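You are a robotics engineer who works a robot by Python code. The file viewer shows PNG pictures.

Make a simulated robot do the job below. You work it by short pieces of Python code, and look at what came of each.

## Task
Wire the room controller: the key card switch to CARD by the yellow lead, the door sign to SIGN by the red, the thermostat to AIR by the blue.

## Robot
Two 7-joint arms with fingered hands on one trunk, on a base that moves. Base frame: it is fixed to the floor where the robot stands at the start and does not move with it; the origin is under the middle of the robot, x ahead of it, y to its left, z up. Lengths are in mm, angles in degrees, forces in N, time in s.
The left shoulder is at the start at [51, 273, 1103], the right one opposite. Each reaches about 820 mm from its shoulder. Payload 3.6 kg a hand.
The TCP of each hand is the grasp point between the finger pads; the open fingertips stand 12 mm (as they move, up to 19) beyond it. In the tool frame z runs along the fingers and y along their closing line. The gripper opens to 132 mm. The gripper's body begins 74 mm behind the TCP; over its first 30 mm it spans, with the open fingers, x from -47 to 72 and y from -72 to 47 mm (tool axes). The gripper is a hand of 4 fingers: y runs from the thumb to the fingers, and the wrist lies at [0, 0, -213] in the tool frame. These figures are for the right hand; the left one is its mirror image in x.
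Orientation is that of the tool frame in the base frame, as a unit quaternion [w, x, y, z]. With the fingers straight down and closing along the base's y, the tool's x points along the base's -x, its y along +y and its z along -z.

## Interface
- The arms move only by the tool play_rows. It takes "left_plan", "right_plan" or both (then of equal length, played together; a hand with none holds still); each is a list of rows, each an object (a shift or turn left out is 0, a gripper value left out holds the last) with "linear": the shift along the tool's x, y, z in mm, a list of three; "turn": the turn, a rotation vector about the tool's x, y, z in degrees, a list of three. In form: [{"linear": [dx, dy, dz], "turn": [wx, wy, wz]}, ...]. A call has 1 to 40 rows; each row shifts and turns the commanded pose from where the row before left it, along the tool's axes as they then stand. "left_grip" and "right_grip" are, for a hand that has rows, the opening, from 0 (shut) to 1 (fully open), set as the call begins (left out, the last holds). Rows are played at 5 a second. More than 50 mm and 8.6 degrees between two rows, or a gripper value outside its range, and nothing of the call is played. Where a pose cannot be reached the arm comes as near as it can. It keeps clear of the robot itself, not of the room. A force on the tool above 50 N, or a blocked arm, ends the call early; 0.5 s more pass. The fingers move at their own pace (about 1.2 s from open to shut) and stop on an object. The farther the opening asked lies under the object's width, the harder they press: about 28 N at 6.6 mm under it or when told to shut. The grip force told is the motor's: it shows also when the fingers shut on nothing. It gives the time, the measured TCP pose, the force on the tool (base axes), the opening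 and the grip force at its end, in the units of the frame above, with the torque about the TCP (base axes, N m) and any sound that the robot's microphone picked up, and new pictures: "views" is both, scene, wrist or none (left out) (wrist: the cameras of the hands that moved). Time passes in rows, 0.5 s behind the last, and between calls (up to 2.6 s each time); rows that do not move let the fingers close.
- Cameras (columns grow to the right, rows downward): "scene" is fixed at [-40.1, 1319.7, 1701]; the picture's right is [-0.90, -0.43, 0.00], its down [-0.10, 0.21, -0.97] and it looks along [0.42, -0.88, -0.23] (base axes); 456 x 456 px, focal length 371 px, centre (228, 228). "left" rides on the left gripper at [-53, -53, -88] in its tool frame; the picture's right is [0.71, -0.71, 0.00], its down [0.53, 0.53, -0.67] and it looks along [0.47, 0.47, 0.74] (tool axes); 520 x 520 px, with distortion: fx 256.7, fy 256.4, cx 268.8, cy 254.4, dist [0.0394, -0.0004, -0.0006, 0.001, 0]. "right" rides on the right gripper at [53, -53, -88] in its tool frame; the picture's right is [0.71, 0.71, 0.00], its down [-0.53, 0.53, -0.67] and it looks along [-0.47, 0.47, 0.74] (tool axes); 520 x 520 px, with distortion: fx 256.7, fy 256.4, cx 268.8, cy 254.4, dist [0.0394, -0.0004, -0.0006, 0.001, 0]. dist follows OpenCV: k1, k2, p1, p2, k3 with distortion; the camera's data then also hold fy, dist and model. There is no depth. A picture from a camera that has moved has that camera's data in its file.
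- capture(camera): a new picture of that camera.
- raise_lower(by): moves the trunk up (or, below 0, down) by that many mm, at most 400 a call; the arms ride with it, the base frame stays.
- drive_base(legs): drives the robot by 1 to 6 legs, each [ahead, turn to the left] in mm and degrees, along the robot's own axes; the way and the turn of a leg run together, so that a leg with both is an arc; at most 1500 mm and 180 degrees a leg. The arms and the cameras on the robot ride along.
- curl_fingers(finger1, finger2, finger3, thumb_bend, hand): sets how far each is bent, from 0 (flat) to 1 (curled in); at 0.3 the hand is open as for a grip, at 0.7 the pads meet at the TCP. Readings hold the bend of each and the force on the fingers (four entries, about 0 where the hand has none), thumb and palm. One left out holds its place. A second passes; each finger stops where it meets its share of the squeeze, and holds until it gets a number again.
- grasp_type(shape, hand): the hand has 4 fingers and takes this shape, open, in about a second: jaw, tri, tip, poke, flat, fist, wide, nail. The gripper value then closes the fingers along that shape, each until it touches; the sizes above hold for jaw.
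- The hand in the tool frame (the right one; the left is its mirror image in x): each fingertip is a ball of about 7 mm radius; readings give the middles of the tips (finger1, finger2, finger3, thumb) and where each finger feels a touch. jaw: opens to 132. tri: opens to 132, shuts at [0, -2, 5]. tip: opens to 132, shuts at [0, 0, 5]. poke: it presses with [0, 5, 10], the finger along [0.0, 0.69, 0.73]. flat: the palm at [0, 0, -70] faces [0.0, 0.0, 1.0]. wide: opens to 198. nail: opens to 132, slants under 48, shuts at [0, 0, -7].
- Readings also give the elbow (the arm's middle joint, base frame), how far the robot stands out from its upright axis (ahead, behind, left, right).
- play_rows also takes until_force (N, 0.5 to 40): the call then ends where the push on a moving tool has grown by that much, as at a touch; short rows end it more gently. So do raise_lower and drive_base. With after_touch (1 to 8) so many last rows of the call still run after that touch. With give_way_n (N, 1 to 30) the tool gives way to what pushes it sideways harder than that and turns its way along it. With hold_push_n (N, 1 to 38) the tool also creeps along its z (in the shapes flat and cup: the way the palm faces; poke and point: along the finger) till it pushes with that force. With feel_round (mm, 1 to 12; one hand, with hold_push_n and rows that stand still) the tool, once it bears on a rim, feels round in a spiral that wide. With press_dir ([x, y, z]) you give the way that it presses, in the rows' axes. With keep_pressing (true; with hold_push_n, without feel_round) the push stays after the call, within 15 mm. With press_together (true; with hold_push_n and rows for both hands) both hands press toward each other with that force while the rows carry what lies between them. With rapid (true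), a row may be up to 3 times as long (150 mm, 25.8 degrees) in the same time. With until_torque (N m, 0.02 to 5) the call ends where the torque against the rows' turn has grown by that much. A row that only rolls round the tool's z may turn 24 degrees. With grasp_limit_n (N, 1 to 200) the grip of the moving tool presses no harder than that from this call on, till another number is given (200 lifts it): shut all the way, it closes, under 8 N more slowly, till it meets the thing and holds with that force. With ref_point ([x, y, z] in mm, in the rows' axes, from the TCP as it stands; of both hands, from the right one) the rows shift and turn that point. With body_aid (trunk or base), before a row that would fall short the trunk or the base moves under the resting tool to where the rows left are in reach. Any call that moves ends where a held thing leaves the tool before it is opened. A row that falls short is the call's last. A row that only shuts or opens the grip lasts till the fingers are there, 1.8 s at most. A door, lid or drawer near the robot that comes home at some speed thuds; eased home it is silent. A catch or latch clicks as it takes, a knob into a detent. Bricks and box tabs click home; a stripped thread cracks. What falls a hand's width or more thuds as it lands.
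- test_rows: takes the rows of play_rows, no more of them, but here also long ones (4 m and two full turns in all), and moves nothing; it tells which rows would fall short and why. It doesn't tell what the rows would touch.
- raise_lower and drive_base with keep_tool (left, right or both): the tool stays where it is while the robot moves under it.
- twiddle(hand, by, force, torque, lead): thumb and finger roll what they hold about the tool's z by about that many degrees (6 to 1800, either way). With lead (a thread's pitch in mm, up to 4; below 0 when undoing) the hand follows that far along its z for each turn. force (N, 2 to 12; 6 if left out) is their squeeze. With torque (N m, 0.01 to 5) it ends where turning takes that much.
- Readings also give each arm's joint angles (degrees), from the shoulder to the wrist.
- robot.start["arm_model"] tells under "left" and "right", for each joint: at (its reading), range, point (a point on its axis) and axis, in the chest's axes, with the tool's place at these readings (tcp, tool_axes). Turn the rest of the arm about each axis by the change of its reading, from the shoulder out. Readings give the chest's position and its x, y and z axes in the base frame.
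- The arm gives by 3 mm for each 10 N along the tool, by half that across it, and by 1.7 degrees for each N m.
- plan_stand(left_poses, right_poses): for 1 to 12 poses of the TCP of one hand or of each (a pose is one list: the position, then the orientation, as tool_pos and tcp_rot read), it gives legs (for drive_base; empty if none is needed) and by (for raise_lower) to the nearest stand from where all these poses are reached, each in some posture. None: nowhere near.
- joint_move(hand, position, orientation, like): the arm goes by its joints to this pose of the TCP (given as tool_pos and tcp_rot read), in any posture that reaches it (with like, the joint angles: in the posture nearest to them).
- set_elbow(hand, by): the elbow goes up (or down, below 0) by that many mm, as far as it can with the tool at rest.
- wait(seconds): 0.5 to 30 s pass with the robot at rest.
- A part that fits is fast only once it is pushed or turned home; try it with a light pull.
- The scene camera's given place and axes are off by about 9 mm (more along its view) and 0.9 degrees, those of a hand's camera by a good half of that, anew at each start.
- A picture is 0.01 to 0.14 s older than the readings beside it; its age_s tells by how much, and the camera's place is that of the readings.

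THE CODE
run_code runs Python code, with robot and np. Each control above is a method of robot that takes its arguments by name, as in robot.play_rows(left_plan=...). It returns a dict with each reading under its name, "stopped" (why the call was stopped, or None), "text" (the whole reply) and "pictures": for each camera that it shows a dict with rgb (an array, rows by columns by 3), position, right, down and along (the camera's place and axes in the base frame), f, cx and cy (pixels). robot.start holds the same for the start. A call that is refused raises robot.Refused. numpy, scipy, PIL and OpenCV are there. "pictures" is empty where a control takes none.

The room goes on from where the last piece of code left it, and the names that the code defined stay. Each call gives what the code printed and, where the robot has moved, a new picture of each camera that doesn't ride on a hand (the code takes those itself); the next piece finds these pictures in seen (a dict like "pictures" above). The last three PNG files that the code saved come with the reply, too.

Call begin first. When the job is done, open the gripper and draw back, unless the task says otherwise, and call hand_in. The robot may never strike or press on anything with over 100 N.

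Request:
begin()

```text
The code runs in /workdir/runs/start0.
time_s: 0.0
left_tool_pos: [355.9, 332.3, 1188.3]
left_tcp_rot: [0.0, 0.0, 1.0, 0.0]
left_ft_force: [-0.3, -0.1, 0.2]
left_ft_torque: [0.0, -0.01, -0.02]
left_gripper_width: 131.8
left_grip_force: 0.2
left_shape: jaw
left_bend: [0.3, 0.3, 0.3, 0.3]
left_finger forces: [0.1, 0.0, 0.1, 0.0, 0.1, 0.0]
left_fingertips: [[-72.8, 0.5, 5.1], [0.4, 73.9, 5.0], [72.7, 0.8, 4.9], [0.6, -72.7, 4.5]]
left_joint angles: [126.3, 84.9, -78.6, 100.0, -52.5, 115.2, -39.8]
left_elbow: [174.3, 512.1, 1263.9]
right_tool_pos: [290.2, -1.2, 1202.5]
right_tcp_rot: [0.0, 0.0, 1.0, 0.0]
right_ft_force: [0.4, -0.5, -0.9]
right_ft_torque: [0.01, 0.01, 0.02]
right_gripper_width: 132.1
right_grip_force: 0.0
right_shape: jaw
right_bend: [0.3, 0.3, 0.3, 0.3]
right_finger forces: [0.0, 0.0, 0.0, 0.0, 0.1, 0.1]
right_fingertips: [[72.7, 0.0, 5.7], [-0.4, 72.2, 5.8], [-72.5, 0.4, 4.8], [0.0, -73.0, 5.1]]
right_joint angles: [124.2, 28.6, -49.4, 86.0, 123.8, -115.2, 9.9]
right_elbow: [308.0, -258.2, 1279.7]
trunk travel left (down, up): [-350.0, 326.0]
robot x, y, heading: [1.0, -1.6, 0.1]
stands out: [436.0, 250.0, 583.0, 342.0]
chest position: [13.8, 0.2, 1073.4]
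chest axes: [[0.998, 0.0, -0.0633], [0.0, 1.0, 0.0], [0.0633, 0.0, 0.998]]
at 0 s; pictures: scene
```

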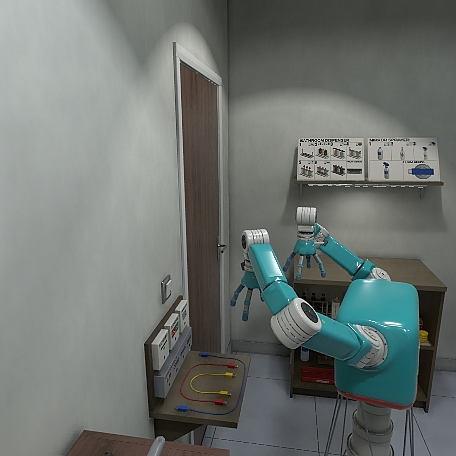

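```python
from PIL import Image
import cv2, json
def save(p,name,scale=2,crop=None):
    im=Image.fromarray(p['rgb'] if isinstance(p,dict) else p)
    if crop: im=im.crop(crop)
    im=im.resize((int(im.width*scale),int(im.height*scale)),Image.LANCZOS); im.save(name)
r=robot.capture(camera='left'); L=r['pictures']['left']
r=robot.capture(camera='right'); R=r['pictures']['right']
print({k:v for k,v in L.items() if k!='rgb'})
save(L,'l.png');save(R,'r.png')
save(robot.start['pictures']['scene'],'s.png',6,(130,280,270,440))
print(robot.start.keys()); print(robot.start['arm_model'])
```

```text
{'position': array([ 407.7,  278.9, 1275.2]), 'right': array([-0.7085, -0.7057,  0.0016]), 'down': array([-0.5243,  0.5279,  0.6682]), 'along': array([-0.4724,  0.4726, -0.744 ]), 'f': 256.7, 'cx': 268.8, 'cy': 254.4, 'fy': 256.4, 'dist': array([ 0.0394, -0.0004, -0.0006,  0.001 ,  0.    ]), 'model': 'radial', 'age_s': 0.035}
dict_keys(['stopped', 'text', 'time_s', 'left_tool_pos', 'left_tcp_rot', 'left_ft_force', 'left_ft_torque', 'left_gripper_width', 'left_grip_force', 'left_shape', 'left_bend', 'left_finger forces', 'left_fingertips', 'left_joint angles', 'left_elbow', 'right_tool_pos', 'right_tcp_rot', 'right_ft_force', 'right_ft_torque', 'right_gripper_width', 'right_grip_force', 'right_shape', 'right_bend', 'right_finger forces', 'right_fingertips', 'right_joint angles', 'right_elbow', 'trunk travel left (down, up)', 'robot x, y, heading', 'stands out', 'chest position', 'chest axes', 'pictures', 'arm_model'])
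{'left': {'at': [126.31, 84.9, -78.6, 100.04, -52.49, 115.23, -39.78], 'range': [[-66.0, 170.0], [-23.0, 147.0], [-147.0, 147.0], [2.0, 144.0], [-164.0, 164.0], [-115.0, 115.0], [-172.0, 172.0]], 'point': [[19.1, 214.5, 1.5], [35.2, 273.1, 32.1], [63.8, 349.6, 77.8], [148.4, 511.8, 200.6], [211.0, 468.4, 260.1], [318.9, 332.3, 350.6], [322.4, 332.3, 295.7]], 'axis': [[0.0002, -0.9553, -0.2956], [-0.5927, -0.2382, 0.7694], [-0.3053, -0.8176, -0.4883], [0.7283, 0.1299, -0.6728], [-0.5509, 0.695, -0.4622], [0.7668, 0.6401, 0.0486], [-0.0634, 0.0002, 0.998]], 'slides': [False, False, False, False, False, False, False], 'tcp': [332.4, 332.3, 138.1], 'tool_axes': [[-0.998, -0.0003, -0.0634], [-0.0003, 1.0, -0.0002], [0.0634, -0.0002, -0.998]]}, 'right': {'at': [124.18, 28.64, -49.41, 85.96, 123.85, -115.22, 9.93], 'range': [[-66.0, 170.0], [-23.0, 147.0], [-147.0, 147.0], [2.0, 144.0], [-164.0, 164.0], [-115.0, 115.0], [-172.0, 172.0]], 'point': [[19.1, -214.6, 1.4], [35.7, -273.4, 31.5], [111.5, -275.9, 86.2], [281.5, -255.7, 225.0], [288.6, -176.2, 279.5], [252.7, -1.7, 360.9], [256.2, -1.7, 306.0]], 'axis': [[-0.0002, -0.9554, 0.2955], [0.5624, -0.2444, -0.7899], [0.8104, -0.0269, 0.5853], [-0.534, -0.4451, 0.7189], [-0.1834, 0.891, 0.4154], [0.9829, 0.1732, 0.0625], [0.0634, 0.0002, -0.998]], 'slides': [False, False, False, False, False, False, False], 'tcp': [266.2, -1.7, 148.4], 'tool_axes': [[-0.998, -0.0008, -0.0634], [-0.0008, 1.0, 0.0001], [0.0634, 0.0002, -0.998]]}}
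at 0 s; pictures: l.png, r.png, s.png
```

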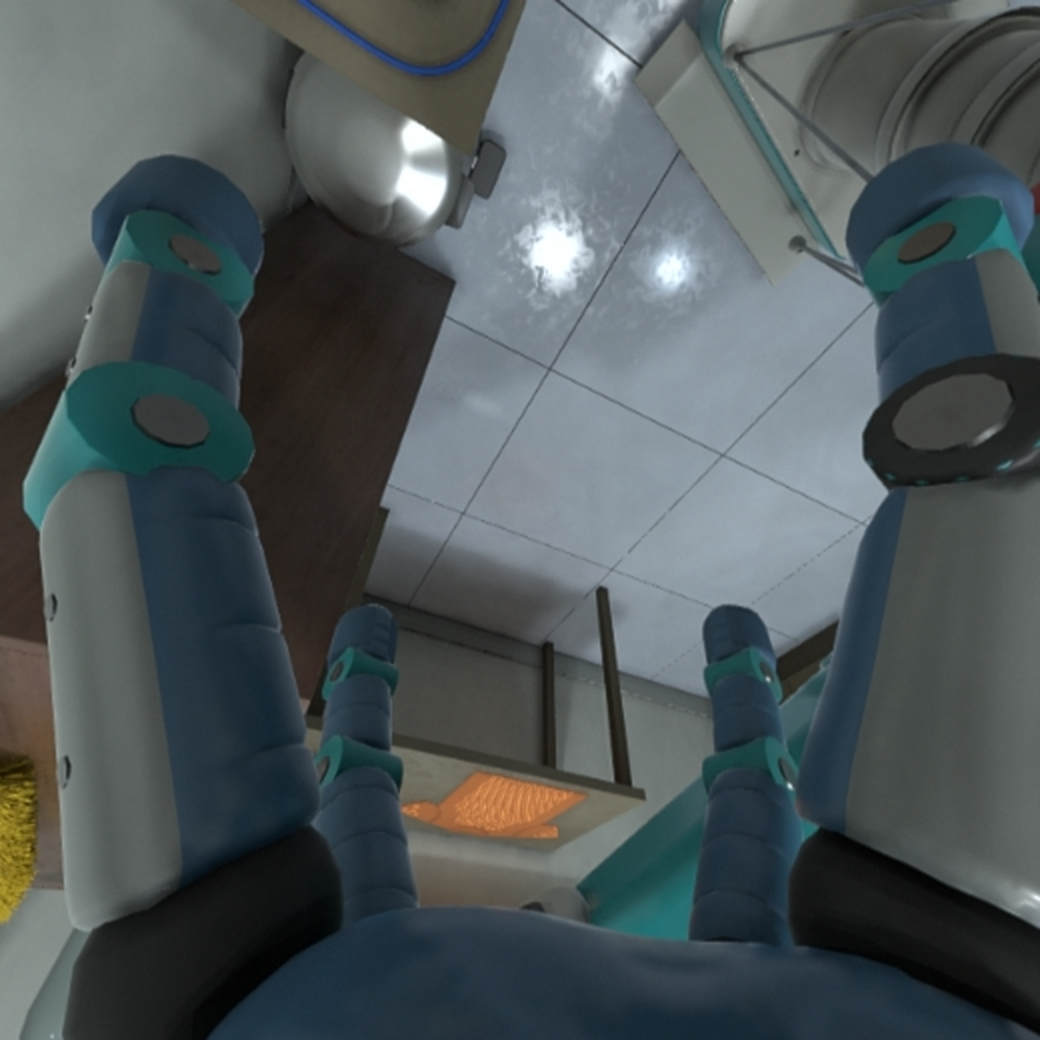

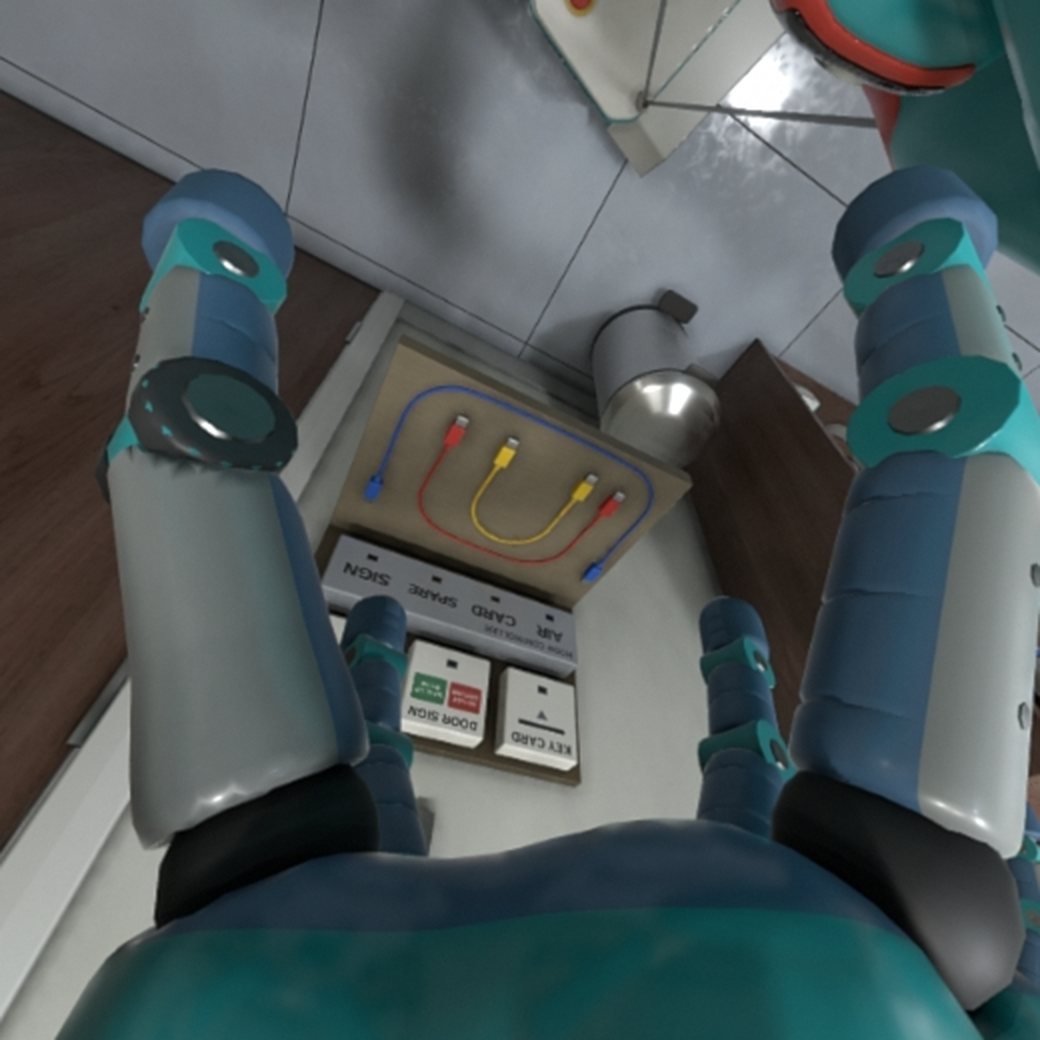

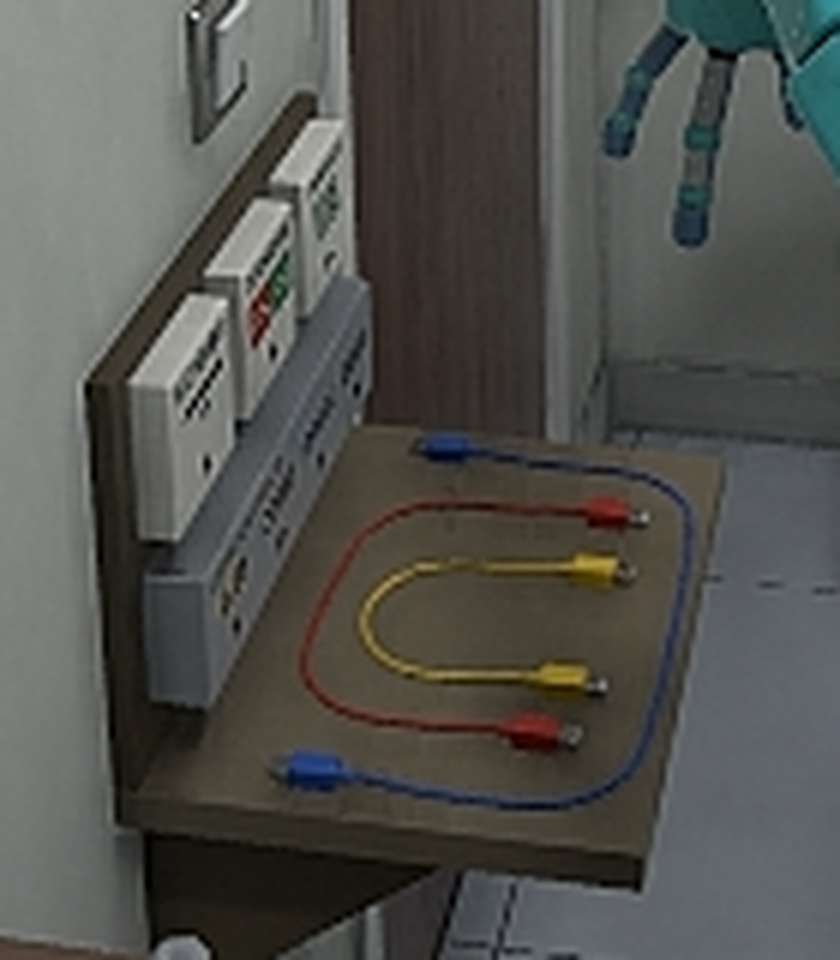

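```python
from scipy.spatial.transform import Rotation as Rot
def ray(p,u,v):
    K=np.array([[p['f'],0,p['cx']],[0,p.get('fy',p['f']),p['cy']],[0,0,1.]])
    d=np.array(p.get('dist',np.zeros(5)),float)
    x,y=cv2.undistortPoints(np.array([[[u,v]]],float),K,d)[0,0]
    w=np.array(p['right'])*x+np.array(p['down'])*y+np.array(p['along'])
    return np.array(p['position'],float),w/np.linalg.norm(w)
def proj(p,X):
    X=np.atleast_2d(np.array(X,float))-p['position']
    c=np.stack([X@p['right'],X@p['down'],X@p['along']],1)
    K=np.array([[p['f'],0,p['cx']],[0,p.get('fy',p['f']),p['cy']],[0,0,1.]])
    d=np.array(p.get('dist',np.zeros(5)),float)
    return cv2.projectPoints(c,np.zeros(3),np.zeros(3),K,d)[0][:,0]
def tri(*obs):
    A=np.zeros((3,3));b=np.zeros(3);rs=[]
    for p,u,v in obs:
        o,w=ray(p,u,v);M=np.eye(3)-np.outer(w,w);A+=M;b+=M@o;rs.append((o,M))
    X=np.linalg.solve(A,b)
    return X,[round(float(np.linalg.norm(M@(X-o))),1) for o,M in rs]
def onplane(p,u,v,ax,val):
    o,w=ray(p,u,v);return o+w*(val-o[ax])/w[ax]
np.set_printoptions(precision=1,suppress=True)
S0=robot.start['pictures']['scene'];R0=R
def s6(x,y): return (130+x/6-.5,280+y/6-.5)
pts={'blueL':((315,770),(594,572)),'blueR':((445,448),(374,489)),'redL':((535,732),(609,507)),'redR':((607,513),(455,436)),'yelL':((562,678),(584,490)),'yelR':((593,570),(505,455)),
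'AIR':((237,627),(549,618)),'CARD':((280,537),(495,599)),'SPARE':((321,459),(436,579)),'SIGN':((357,391),(372,557)),'key':((208,467),(542,690)),'sign':((273,353),(452,663)),
'cornerL':((645,853),(692,483)),'cornerR':((725,458),(403,336))}
for k,(a,b) in pts.items():
    print(k,*tri((S0,*s6(*a)),(R0,b[0]/2-.5,b[1]/2-.5)))
save(R0,'r.png',4,(150,150,370,410))
```

```text
blueL [574.2 398.5 801.5] [0.3, 0.3]
blueR [661.2  88.3 806.6] [1.3, 1.3]
redL [476.4 315.9 802.2] [1.6, 1.6]
redR [527.  108.2 807.6] [1.7, 1.7]
yelL [479.9 270.7 805.4] [0.4, 0.4]
yelR [509.1 166.5 805.2] [0.8, 0.8]
AIR [641.9 374.6 858.4] [0.2, 0.2]
CARD [664.2 292.7 859.9] [1.4, 1.4]
SPARE [685.6 210.9 861.5] [1.5, 1.5]
SIGN [706.9 130.2 862.2] [1.6, 1.6]
key [657.1 374.8 959.9] [0.1, 0.1]
sign [689.7 255.7 961.1] [2.0, 2.0]
cornerL [383.4 365.4 792.2] [1.5, 1.5]
cornerR [480.8   2.4 798.8] [1.6, 1.6]
at 0 s; pictures: r.png
```

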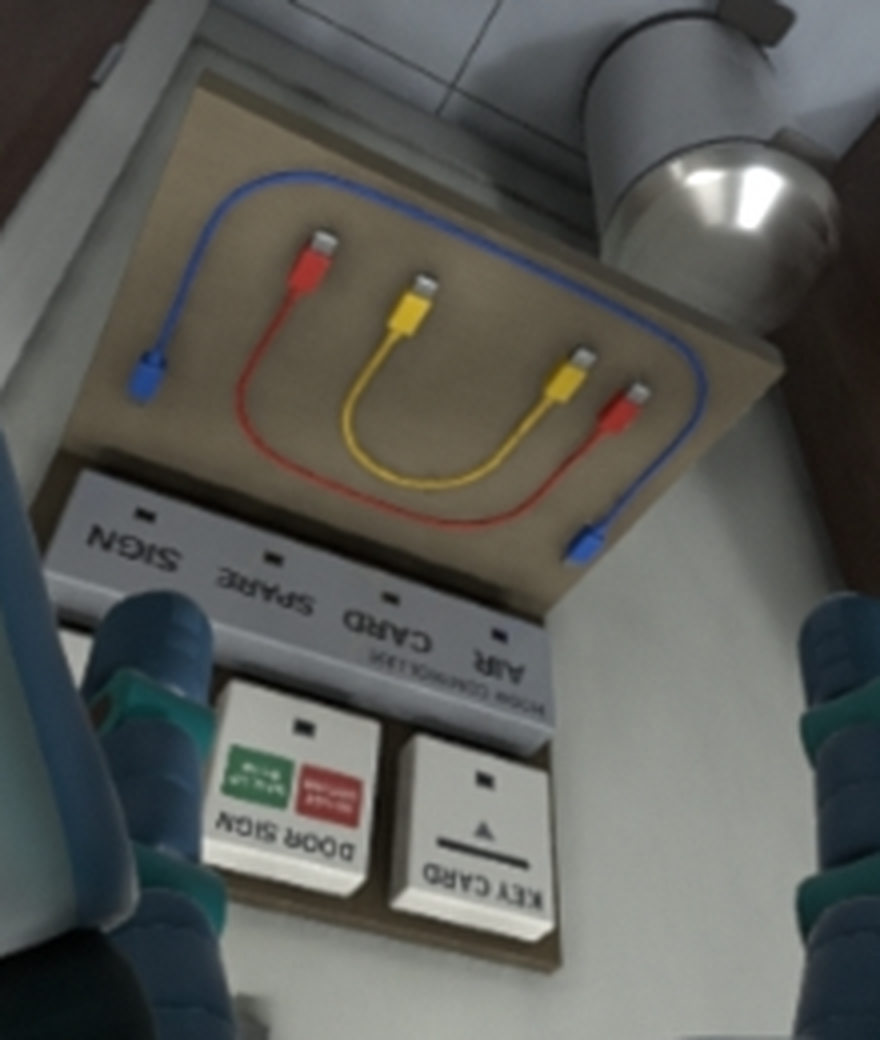

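```python
ST=dict(robot.start)
def upd(r):
    global ST
    for k,v in r.items():
        if k not in('pictures',): ST[k]=v
    return r
def q2R(q): return Rot.from_quat([q[1],q[2],q[3],q[0]]).as_matrix()
def R2q(R): x,y,z,w=Rot.from_matrix(R).as_quat(); return [float(w),float(x),float(y),float(z)]
def pose(h): return np.array(ST[h+'_tool_pos'],float),q2R(ST[h+'_tcp_rot'])
def rows_to(p0,R0,p1,R1,step=30,astep=6,n=None):
    rv=Rot.from_matrix(R0.T@R1).as_rotvec()
    if n is None: n=max(1,int(np.ceil(np.linalg.norm(p1-p0)/step)),int(np.ceil(np.degrees(np.linalg.norm(rv))/astep)))
    rows=[];Rc=R0.copy()
    for i in range(n):
        rows.append({'linear':(Rc.T@(p1-p0)/n).tolist(),'turn':np.degrees(rv/n).tolist()})
        Rc=Rc@Rot.from_rotvec(rv/n).as_matrix()
    return rows
Z={'linear':[0,0,0],'turn':[0,0,0]}
def brief(h):
    print(h,'pos',np.array(ST[h+'_tool_pos']),'F',np.array(ST[h+'_ft_force']),'T',ST[h+'_ft_torque'],'w',ST[h+'_gripper_width'],'gf',ST[h+'_grip_force'],'stop',ST['stopped'],'J',np.round(ST[h+'_joint angles']).astype(int).tolist())
def cap(c):
    r=robot.capture(camera=c); return r['pictures'][c]
for sh in ['tip','nail']:
    r=upd(robot.grasp_type(shape=sh,hand='right'))
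    print(sh,r['right_fingertips'],r['right_bend'],r['right_gripper_width'])
    r=upd(robot.play_rows(right_plan=[Z]*5,right_grip=0.25))
    print(sh,r['right_fingertips'],r['right_bend'],r['right_gripper_width'])
    save(cap('right'),sh+'.png',1.5)
print(r['text'])
save(cap('scene'),'s.png',6,(220,190,360,340))
```

```text
tip [[93.8, 0.1, -7.4], [-0.4, 72.2, 5.8], [-94.1, -0.5, -8.1], [0.0, -73.0, 5.1]] [0.08, 0.3, 0.08, 0.23] 132.2
tip [[95.6, 0.1, -9.9], [0.6, 22.8, 4.5], [-96.3, 0.1, -10.5], [-0.4, -22.6, 5.6]] [0.06, 0.6, 0.06, 0.61] 33.1
nail [[95.6, 0.1, -9.9], [-0.4, 71.4, 5.1], [-96.3, 0.1, -10.5], [-0.5, -71.8, 5.8]] [0.06, 0.31, 0.06, 0.32] 125.9
nail [[94.7, 0.4, -8.2], [-0.4, 23.1, -7.4], [-93.9, -0.4, -7.9], [0.3, -23.9, -7.1]] [0.06, 0.65, 0.06, 0.53] 33.2
time_s: 8.6
left_tool_pos: [354.9, 331.3, 1186.5]
left_tcp_rot: [-0.001, 0.0, 1.0, 0.0]
left_ft_force: [-0.3, 0.1, 1.1]
left_mean force: [0.13, -0.04, 0.02]
left_ft_torque: [0.03, 0.02, 0.01]
left_gripper_width: 131.8
left_grip_force: 0.1
left_shape: jaw
left_bend: [0.3, 0.3, 0.3, 0.3]
left_finger forces: [0.0, 0.0, 0.0, 0.0, 0.0, 0.0]
left_fingertips: [[-72.8, 0.5, 5.1], [0.4, 73.9, 5.0], [72.7, 0.8, 4.9], [0.6, -72.7, 4.5]]
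left_joint angles: [126.2, 84.9, -78.6, 100.2, -52.5, 115.1, -39.7]
left_elbow: [175.6, 510.5, 1262.6]
right_tool_pos: [287.9, -1.5, 1204.2]
right_tcp_rot: [0.0, 0.0, 1.0, 0.0]
right_ft_force: [0.8, 0.1, 0.2]
right_mean force: [0.0, 0.03, 0.07]
right_ft_torque: [0.02, 0.0, -0.01]
right_gripper_width: 33.2
right_grip_force: 0.0
right_shape: nail
right_bend: [0.06, 0.65, 0.06, 0.53]
right_finger forces: [0.0, 0.0, 0.0, 0.1, 0.0, 0.0]
right_fingertips: [[94.7, 0.4, -8.2], [-0.4, 23.1, -7.4], [-93.9, -0.4, -7.9], [0.3, -23.9, -7.1]]
right_joint angles: [124.4, 28.7, -49.3, 85.9, 124.1, -115.4, 10.1]
right_elbow: [309.7, -256.9, 1278.3]
right joints allow a turn about the tool's z of: [200.0, -180.0]
trunk travel left (down, up): [-350.0, 326.0]
robot x, y, heading: [1.0, -1.6, 0.1]
stands out: [436.0, 250.0, 583.0, 341.0]
chest position: [13.8, 0.2, 1073.4]
chest axes: [[0.998, -0.0001, -0.0633], [0.0, 1.0, 0.0], [0.0633, 0.0, 0.998]]
at 9 s; pictures: scene, tip.png, nail.png, s.png
```

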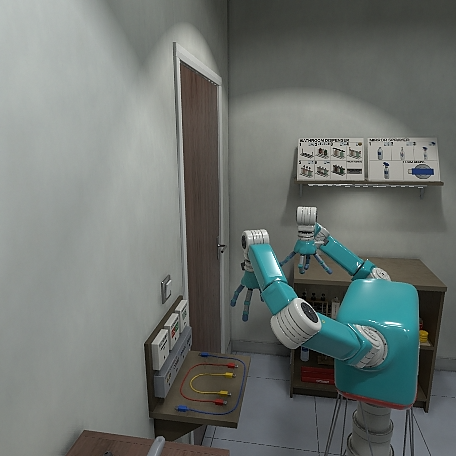

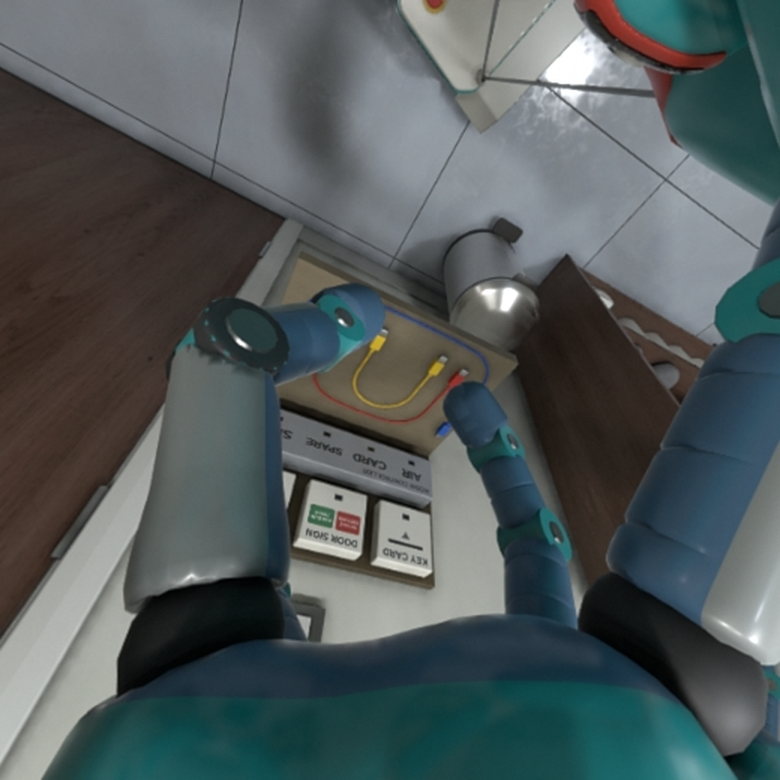

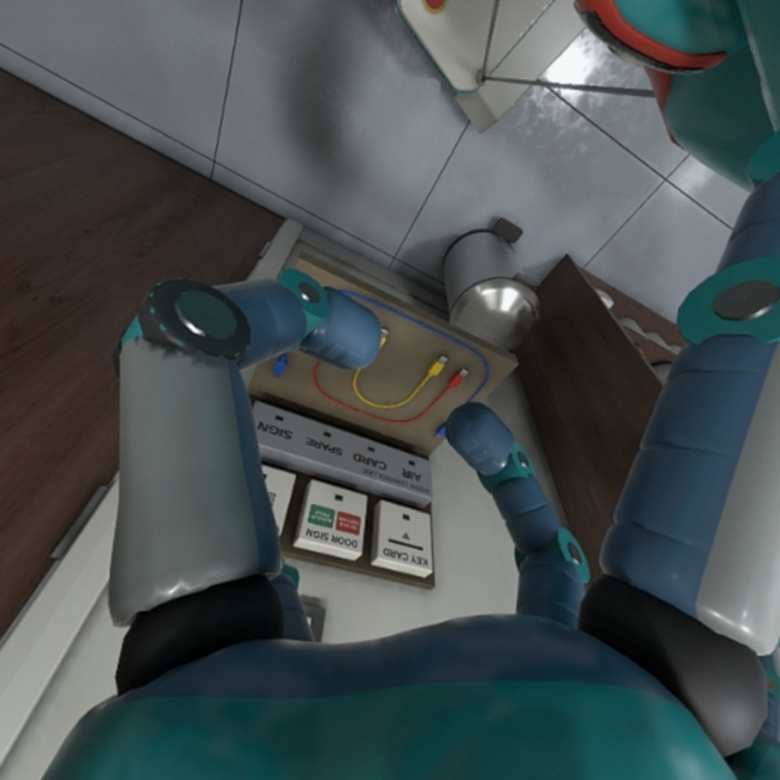

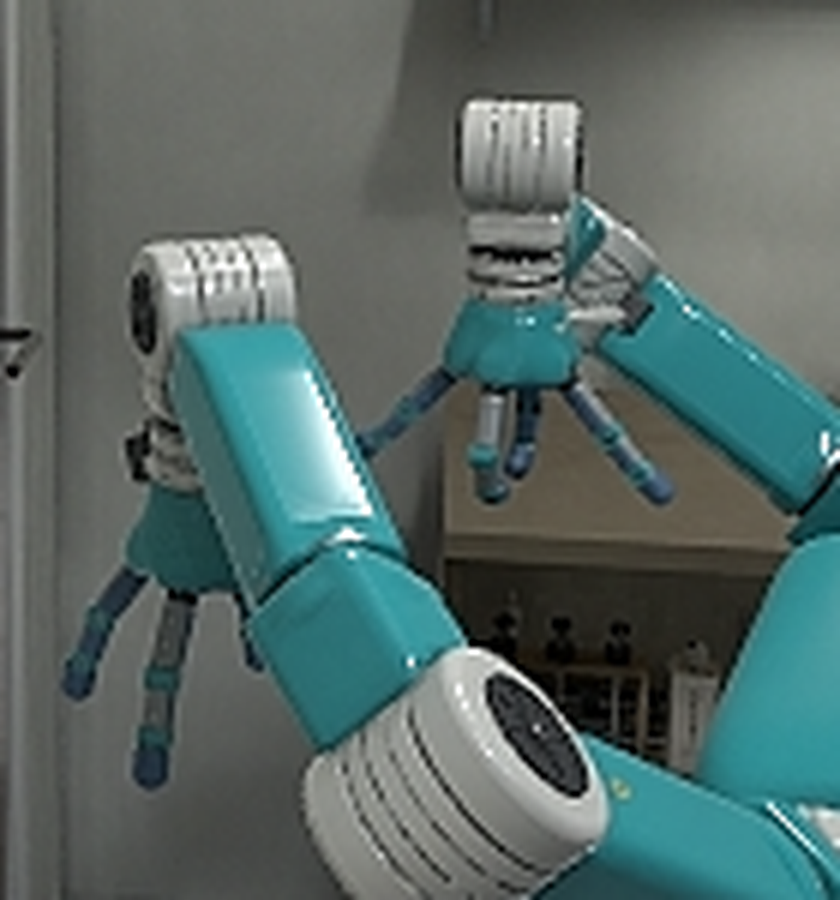

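```python
upd(robot.grasp_type(shape='jaw',hand='right'))
for b in [0,0.15,0.3,0.45,0.6,0.7,0.8,0.9,1.0]:
    r=upd(robot.curl_fingers(finger1=b,hand='right'))
    print(b,r['right_fingertips'][0],r['right_bend'],r['right_finger forces'],r['right_shape'])
for b in [0.6,0.8,1.0]:
    r=upd(robot.curl_fingers(finger3=b,hand='right'))
    print(b,r['right_fingertips'],r['right_bend'],r['right_finger forces'])
save(cap('right'),'a.png',1.5)
for b in [0.5,0.6,0.65]:
    r=upd(robot.curl_fingers(finger2=b,thumb_bend=b,hand='right'))
    print(b,r['right_fingertips'],r['right_bend'],r['right_finger forces'],r['right_gripper_width'])
save(cap('right'),'b.png',1.5)
save(cap('scene'),'s.png',6,(220,190,360,340))
```

```text
0 [98.1, 0.0, -11.3] [0.0, 0.3, 0.3, 0.27] [0.0, 0.0, 0.0, 0.0, 0.0, 0.1] fingers
0.15 [87.6, -0.1, -2.6] [0.15, 0.3, 0.3, 0.22] [0.1, 0.0, 0.0, 0.0, 0.0, 0.0] fingers
0.3 [73.2, -0.1, 4.9] [0.29, 0.3, 0.3, 0.3] [0.0, 0.0, 0.0, 0.1, 0.0, 0.1] fingers
0.45 [52.6, 0.0, 6.0] [0.43, 0.3, 0.3, 0.31] [0.0, 0.1, 0.0, 0.0, 0.0, 0.1] fingers
0.6 [25.2, 0.0, 4.2] [0.59, 0.3, 0.3, 0.31] [0.0, 0.1, 0.1, 0.0, 0.1, 0.0] fingers
0.7 [8.1, -0.5, 4.5] [0.69, 0.3, 0.3, 0.32] [0.0, 0.0, 0.1, 0.1, 0.0, 0.0] fingers
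0.8 [-6.4, -1.0, -5.4] [0.79, 0.3, 0.3, 0.32] [0.0, 0.0, 0.0, 0.0, 0.1, 0.0] fingers
0.9 [-14.1, 0.0, -22.6] [0.89, 0.3, 0.3, 0.32] [0.0, 0.0, 0.1, 0.1, 0.0, 0.0] fingers
1.0 [-17.8, -0.2, -37.4] [0.99, 0.3, 0.3, 0.32] [0.0, 0.0, 0.0, 0.0, 0.0, 0.0] fingers
0.6 [[-17.0, 0.0, -39.0], [0.1, 73.4, 4.5], [-25.6, 0.1, 6.9], [-0.5, -72.6, 5.4]] [1.0, 0.3, 0.58, 0.32] [0.0, 0.0, 0.1, 0.0, 0.0, 0.1]
0.8 [[-17.0, 0.0, -39.0], [0.1, 73.4, 4.5], [4.6, 0.2, -6.5], [-0.5, -72.6, 5.4]] [1.0, 0.3, 0.79, 0.32] [0.1, 0.0, 0.0, 0.0, 0.0, 0.1]
1.0 [[-17.2, 0.2, -41.3], [0.1, 73.4, 4.5], [12.0, -0.4, -19.8], [-0.5, -72.6, 5.4]] [1.0, 0.3, 0.88, 0.32] [0.1, 0.0, 0.1, 0.0, 0.1, 0.0]
0.5 [[-16.8, 0.5, -42.2], [0.1, 41.9, 5.8], [11.0, 0.2, -22.5], [-0.1, -39.8, 4.9]] [1.0, 0.48, 0.89, 0.39] [0.1, 0.1, 0.0, 0.0, 0.1, 0.0] 49.1
0.6 [[-16.8, 0.5, -42.2], [0.1, 23.9, 5.7], [11.0, 0.2, -22.5], [-0.5, -20.1, 2.7]] [1.0, 0.6, 0.89, 0.61] [0.0, 0.1, 0.0, 0.1, 0.1, 0.1] 36.9
0.65 [[-16.8, 0.5, -42.2], [0.6, 14.9, 5.7], [11.0, 0.2, -22.5], [1.0, -12.9, 3.1]] [1.0, 0.65, 0.89, 0.66] [0.0, 0.0, 0.0, 0.1, 0.2, 0.0] 35.2
at 25 s; pictures: scene, a.png, b.png, s.png
```

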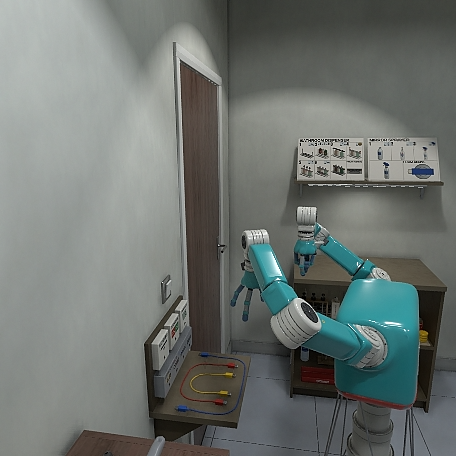

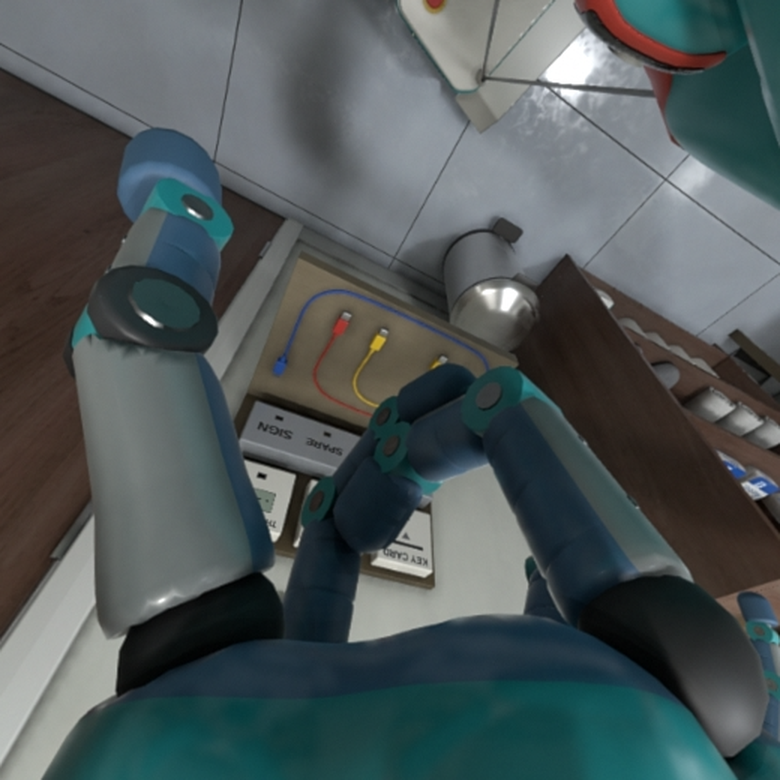

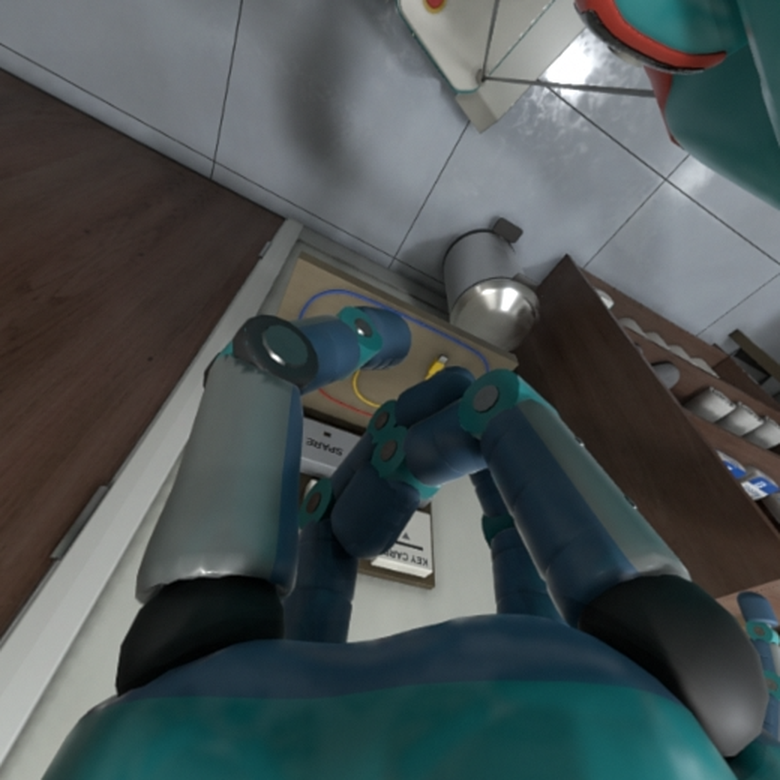

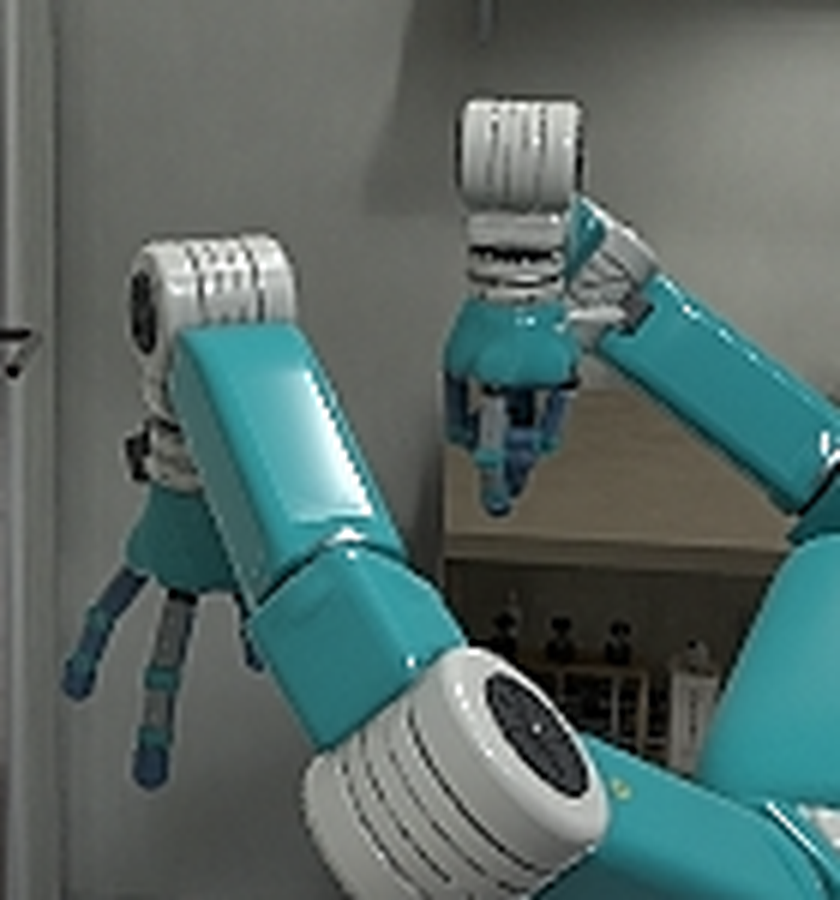

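```python
upd(robot.curl_fingers(finger2=0.3,thumb_bend=0.3,finger3=0.3,hand='right'))
upd(robot.grasp_type(shape='jaw',hand='right'))
L0=L
# pedal, base corner, cabinet corner
print('pedal',tri((R0,678/2,305/2),(L0,488/2,167/2)))
print('bin lid',tri((R0,660/2,412/2),(L0,375/2,140/2)))
print('cabinet corner',tri((R0,757/2,340/2),(L0,455/2,283/2)))
print('shelf corner',tri((R0,692/2,483/2),(L0,472/2,155/2)))
for z in (0,100,200):
    print('base corner',z,onplane(R0,640/2,176/2,2,z),onplane(L0,773/2,283/2,2,z),onplane(L0,636/2,78/2,2,z))
save(cap('scene'),'s.png',2)
```

```text
pedal (array([333.7, 476. , 112.4]), [14.6, 14.6])
bin lid (array([478.2, 533.9, 337.4]), [20.1, 20.1])
cabinet corner (array([247.7, 690.5,  90.6]), [11.8, 11.8])
shelf corner (array([390.4, 364.1, 793.1]), [6.5, 6.5])
base corner 0 [233.  251.9   0. ] [-289.7  187.7    0. ] [233.6 190.6   0. ]
base corner 100 [233.3 228.1 100. ] [-235.   194.8  100. ] [247.3 197.5 100. ]
base corner 200 [233.5 204.3 200. ] [-180.3  202.   200. ] [260.9 204.4 200. ]
at 27 s; pictures: scene, s.png
```

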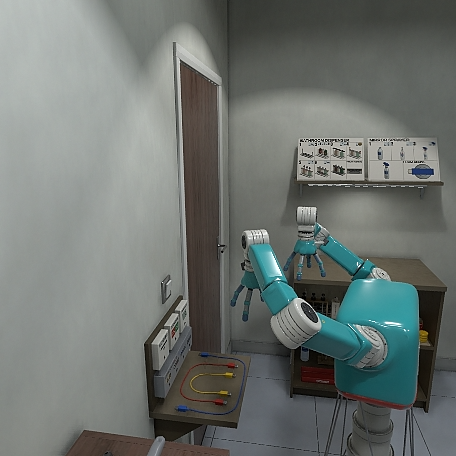

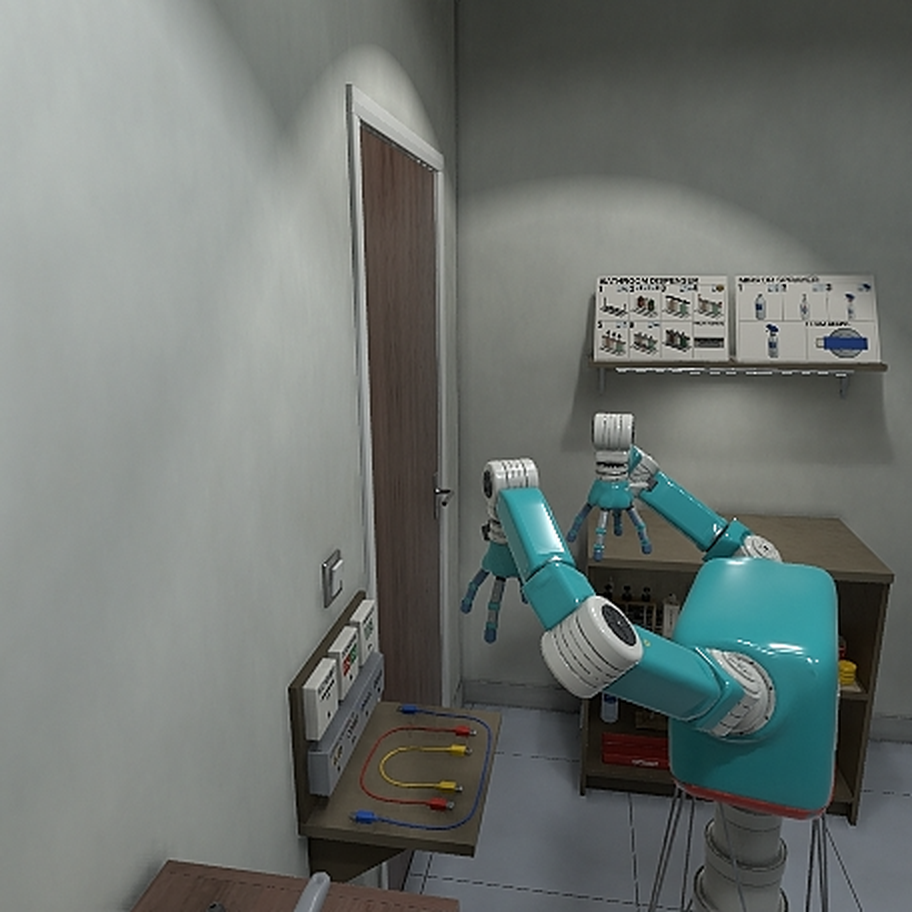

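```python
r=upd(robot.drive_base(legs=[[0,49],[117,0],[0,-34]]))
print(r['text'])
R1=cap('right');save(R1,'r.png',2)
```

```text
time_s: 32.9
left_tool_pos: [333.1, 495.6, 1187.0]
left_tcp_rot: [0.0, -0.132, 0.991, 0.0]
left_ft_force: [-0.8, 0.4, -0.5]
left_ft_torque: [-0.01, 0.0, -0.03]
left_gripper_width: 131.8
left_grip_force: 0.0
left_shape: jaw
left_bend: [0.3, 0.3, 0.3, 0.3]
left_finger forces: [0.1, 0.0, 0.2, 0.0, 0.0, 0.0]
left_fingertips: [[-72.8, 0.5, 5.1], [0.4, 73.9, 5.0], [72.7, 0.8, 4.9], [0.6, -72.7, 4.5]]
left_joint angles: [126.1, 84.9, -78.5, 100.0, -52.5, 115.2, -39.8]
left_elbow: [112.7, 625.1, 1263.3]
right_tool_pos: [355.5, 156.6, 1204.3]
right_tcp_rot: [0.0, -0.134, 0.991, 0.0]
right_ft_force: [0.6, 0.4, -0.6]
right_ft_torque: [0.02, -0.03, 0.04]
right_gripper_width: 131.7
right_grip_force: 0.1
right_shape: jaw
right_bend: [0.3, 0.3, 0.3, 0.3]
right_finger forces: [0.0, 0.1, 0.0, 0.0, 0.0, 0.0]
right_fingertips: [[73.5, 0.4, 5.3], [0.0, 72.9, 5.0], [-72.7, 0.3, 6.0], [0.5, -71.5, 5.1]]
right_joint angles: [124.3, 28.6, -49.3, 85.9, 124.0, -115.3, 10.0]
right_elbow: [442.1, -82.0, 1282.8]
trunk travel left (down, up): [-350.0, 326.0]
robot x, y, heading: [78.3, 81.6, 15.4]
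stands out: [436.0, 260.0, 583.0, 341.0]
chest position: [89.0, 86.1, 1072.3]
chest axes: [[0.9631, 0.2618, -0.063], [-0.2623, 0.965, 0.0], [0.0607, 0.0165, 0.998]]
at 33 s; pictures: scene, r.png
```

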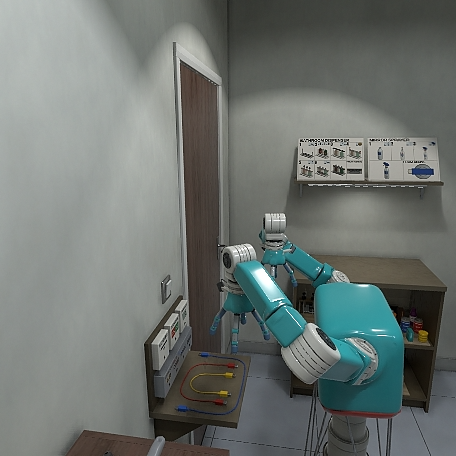

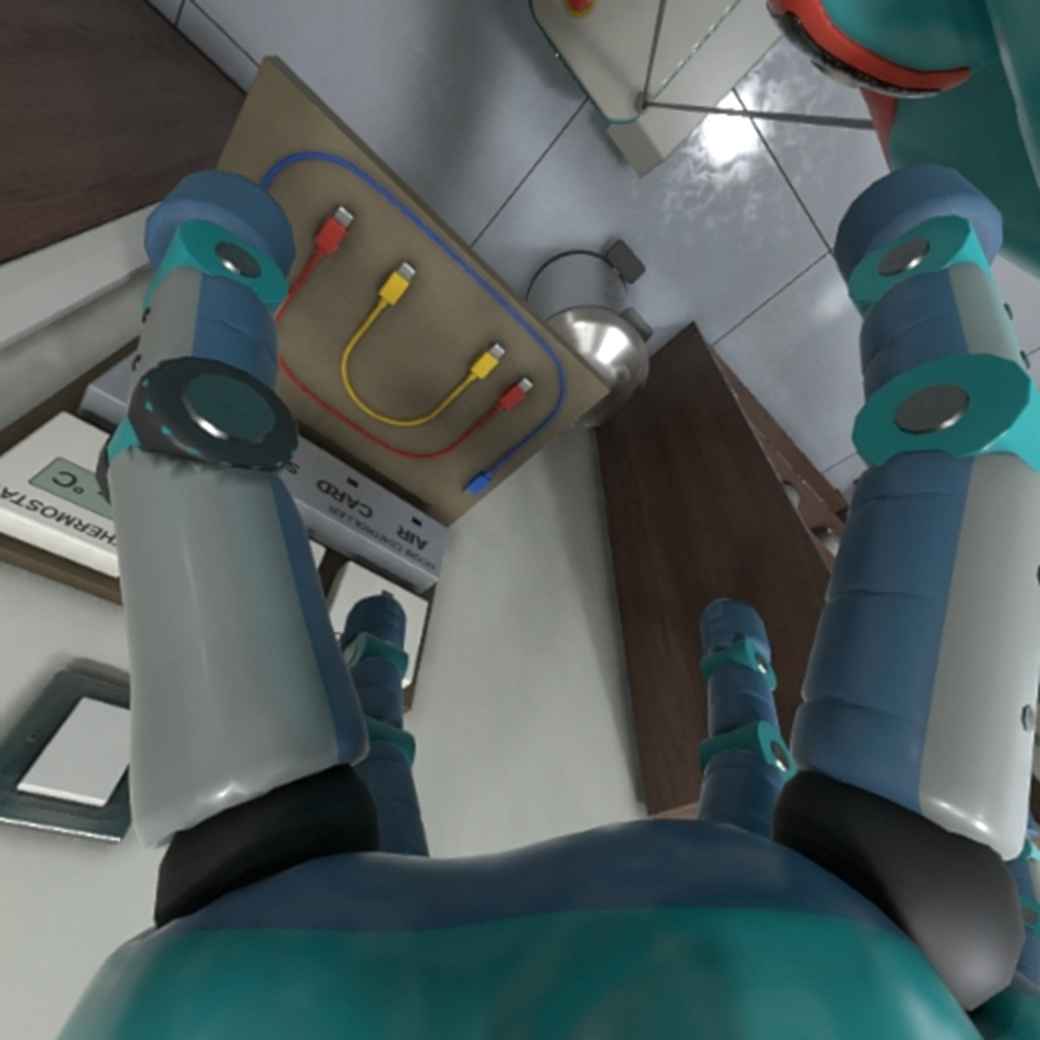

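```python
from scipy.optimize import least_squares
AM=robot.start['arm_model']
TH=np.radians(15.0)
PR=Rot.from_euler('z',TH).as_matrix()   # panel->base
def P(*a): return PR@np.array(a if len(a)==3 else a[0],float)
def toP(X): return np.array(X,float)@PR
def fk(h,q,allp=False):
    m=AM[h];Rm=np.eye(3);t=np.zeros(3);ps=[]
    for i in range(7):
        a=np.array(m['axis'][i]);p=np.array(m['point'][i])
        ps.append(Rm@p+t)
        Ri=Rot.from_rotvec(a/np.linalg.norm(a)*np.radians(q[i]-m['at'][i])).as_matrix()
        t=t+Rm@(p-Ri@p);Rm=Rm@Ri
    C=np.array(ST['chest axes']).T;c=np.array(ST['chest position'])
    pos=C@(Rm@np.array(m['tcp'])+t)+c;Rt=C@Rm@np.array(m['tool_axes']).T
    if allp: return pos,Rt,[C@p+c for p in ps]
    return pos,Rt
for h in('left','right'):
    p,Rt=fk(h,ST[h+'_joint angles']);print(p-pose(h)[0],np.degrees(Rot.from_matrix(Rt.T@pose(h)[1]).as_rotvec()))
def ik(h,p,Rt,q0=None,w=0.02,marg=4):
    rg=np.array(AM[h]['range']);lo=rg[:,0]+marg;hi=rg[:,1]-marg
    q0=np.clip(np.array(ST[h+'_joint angles'] if q0 is None else q0,float),lo+.01,hi-.01)
    def f(q):
        a,b=fk(h,q);return np.r_[a-p,np.degrees(Rot.from_matrix(b.T@Rt).as_rotvec())*3,w*(q-q0)]
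    s=least_squares(f,q0,bounds=(lo,hi));return s.x,np.linalg.norm(s.fun[:6])
def iks(h,p,Rt,n=12,seed=0):
    rg=np.array(AM[h]['range']);rs=np.random.RandomState(seed);out=[]
    for i in range(n):
        q,e=ik(h,p,Rt,rg[:,0]+(rg[:,1]-rg[:,0])*(0.1+0.8*rs.rand(7)),w=0.005)
        if e<1: out.append((round(float(np.minimum(q-rg[:,0],rg[:,1]-q).min())),np.round(q).astype(int).tolist(),np.round(toP(fk(h,q,1)[2][3])).tolist()))
    return sorted(out,reverse=True)
def ori(yaw,tilt,roll=0):
    # panel frame: hand down, tool x=-n; tilt>0 points the fingers toward direction yaw; roll about tool z
    R0_=np.array([[-1,0,0],[0,1,0],[0,0,-1.]])
    return PR@Rot.from_euler('z',yaw,degrees=True).as_matrix()@Rot.from_euler('y',-tilt,degrees=True).as_matrix()@R0_@Rot.from_euler('z',roll,degrees=True).as_matrix()
for k,(a,b) in pts.items():
    print(k,toP(tri((S0,*s6(*a)),(R0,b[0]/2-.5,b[1]/2-.5))[0]))
print('switch',toP(tri((S0,167,289),(R1,40,375))[0]), 'chest',toP(ST['chest position']))
for nm,p,Rt in [('key',P(700,192,960),ori(0,40)),('AIR',P(700,196,860),ori(0,40)),('therm',P(715,-54,960),ori(0,40)),('yel0',P(535,30,805),ori(0,0)),('yel180',P(535,30,805),ori(180,0))]:
    print(nm)
    for s in iks('right',p,Rt,8)[:4]: print('  ',s)
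```

```text
[-2.4  0.7  1.6] [-0.1 -0.1  0.1]
[-1.7 -0.2  0.3] [ 0.  -0.  -0.1]
blueL [657.7 236.4 801.5]
blueR [661.5 -85.9 806.6]
redL [541.9 181.8 802.2]
redR [537.1 -31.9 807.6]
yelL [533.6 137.2 805.4]
yelR [534.8  29.  805.2]
AIR [716.9 195.7 858.4]
CARD [717.4 110.8 859.9]
SPARE [716.8  26.3 861.5]
SIGN [716.5 -57.2 862.2]
key [731.8 192.  959.9]
sign [732.3  68.5 961.1]
cornerL [464.9 253.7 792.2]
cornerR [ 465.1 -122.1  798.8]
switch [ 767.5   40.1 1148. ] chest [ 108.3   60.1 1072.3]
key
   (14, [101, -5, -62, 42, -134, 80, 158], [421.0, -59.0, 1097.0])
   (12, [93, -11, -40, 41, 22, -85, -31], [412.0, -47.0, 1062.0])
   (9, [125, -6, -121, 42, -69, 54, 163], [388.0, -30.0, 1183.0])
   (6, [89, -17, -22, 41, 3, -87, -38], [398.0, -31.0, 1042.0])
AIR
   (12, [90, -11, -63, 37, -144, 72, 160], [409.0, -49.0, 1037.0])
   (7, [83, -16, -42, 36, 13, -76, -29], [396.0, -40.0, 1011.0])
   (4, [102, -9, -94, 37, -112, 62, 168], [411.0, -43.0, 1082.0])
   (4, [81, -19, -31, 36, 3, -76, -33], [387.0, -33.0, 1001.0])
therm
   (23, [75, 33, -48, 91, 41, -92, -30], [447.0, -295.0, 1029.0])
   (18, [71, 28, -39, 91, -146, 97, 144], [444.0, -278.0, 999.0])
   (10, [60, 4, -11, 90, 3, -105, -63], [414.0, -183.0, 922.0])
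   (6, [60, -17, 11, 90, -24, -101, -85], [379.0, -88.0, 916.0])
yel0
   (14, [120, 19, -125, 90, -52, 44, 158], [434.0, -158.0, 1214.0])
   (12, [68, 20, -56, 90, 66, -103, -15], [438.0, -238.0, 966.0])
   (4, [74, 23, -64, 90, -107, 96, 168], [448.0, -245.0, 997.0])
yel180
   (42, [105, 27, -105, 91, -75, 61, -11], [457.0, -214.0, 1153.0])
   (33, [86, 27, -80, 91, -94, 82, -9], [460.0, -246.0, 1061.0])
   (31, [84, 27, -77, 91, -97, 84, -10], [459.0, -248.0, 1050.0])
   (4, [132, 7, -143, 90, -15, 33, -47], [397.0, -88.0, 1243.0])
at 33 s; pictures: none, as the robot has not moved
```

```python
def go(h,p,Rt=None,step=30,astep=6,test=True,settle=1,**kw):
    p0,R0_=pose(h)
    if Rt is None: Rt=R0_
    rows=rows_to(p0,R0_,np.array(p,float),Rt,step,astep)+[Z]*settle
    if test:
        t=robot.test_rows(**{h+'_plan':rows[:40]})
        if 'short' in t['text'] and 'no row' not in t['text'].lower():
            print('TEST:',t['text'])
            if test!='force': return None
    while rows:
        r=upd(robot.play_rows(**{h+'_plan':rows[:40]},**kw));rows=rows[40:]
        if r['stopped']: print('STOPPED',r['stopped']);break
    return r
def pb(h):
    p,Rt=pose(h);Rp=PR.T@Rt
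    print(h,'P',toP(p),'z',np.round(Rp[:,2],2).tolist(),'x',np.round(Rp[:,0],2).tolist(),'F',toP(ST[h+'_ft_force']),'w',ST[h+'_gripper_width'],'J',np.round(ST[h+'_joint angles']).astype(int).tolist(),'elb',np.round(toP(ST[h+'_elbow'])),ST['stopped'])
p0,R0_=pose('right')
print(robot.test_rows(right_plan=rows_to(p0,R0_,P(500,10,950),ori(0,0)))['text'])
```

```text
every row is in reach
right fingertips at the last pose, as now bent (base frame): [[411.0, 120.0, 944.0], [463.0, 209.0, 944.0], [552.0, 157.0, 943.0], [500.0, 69.0, 944.0]]
at 33 s; pictures: scene
```

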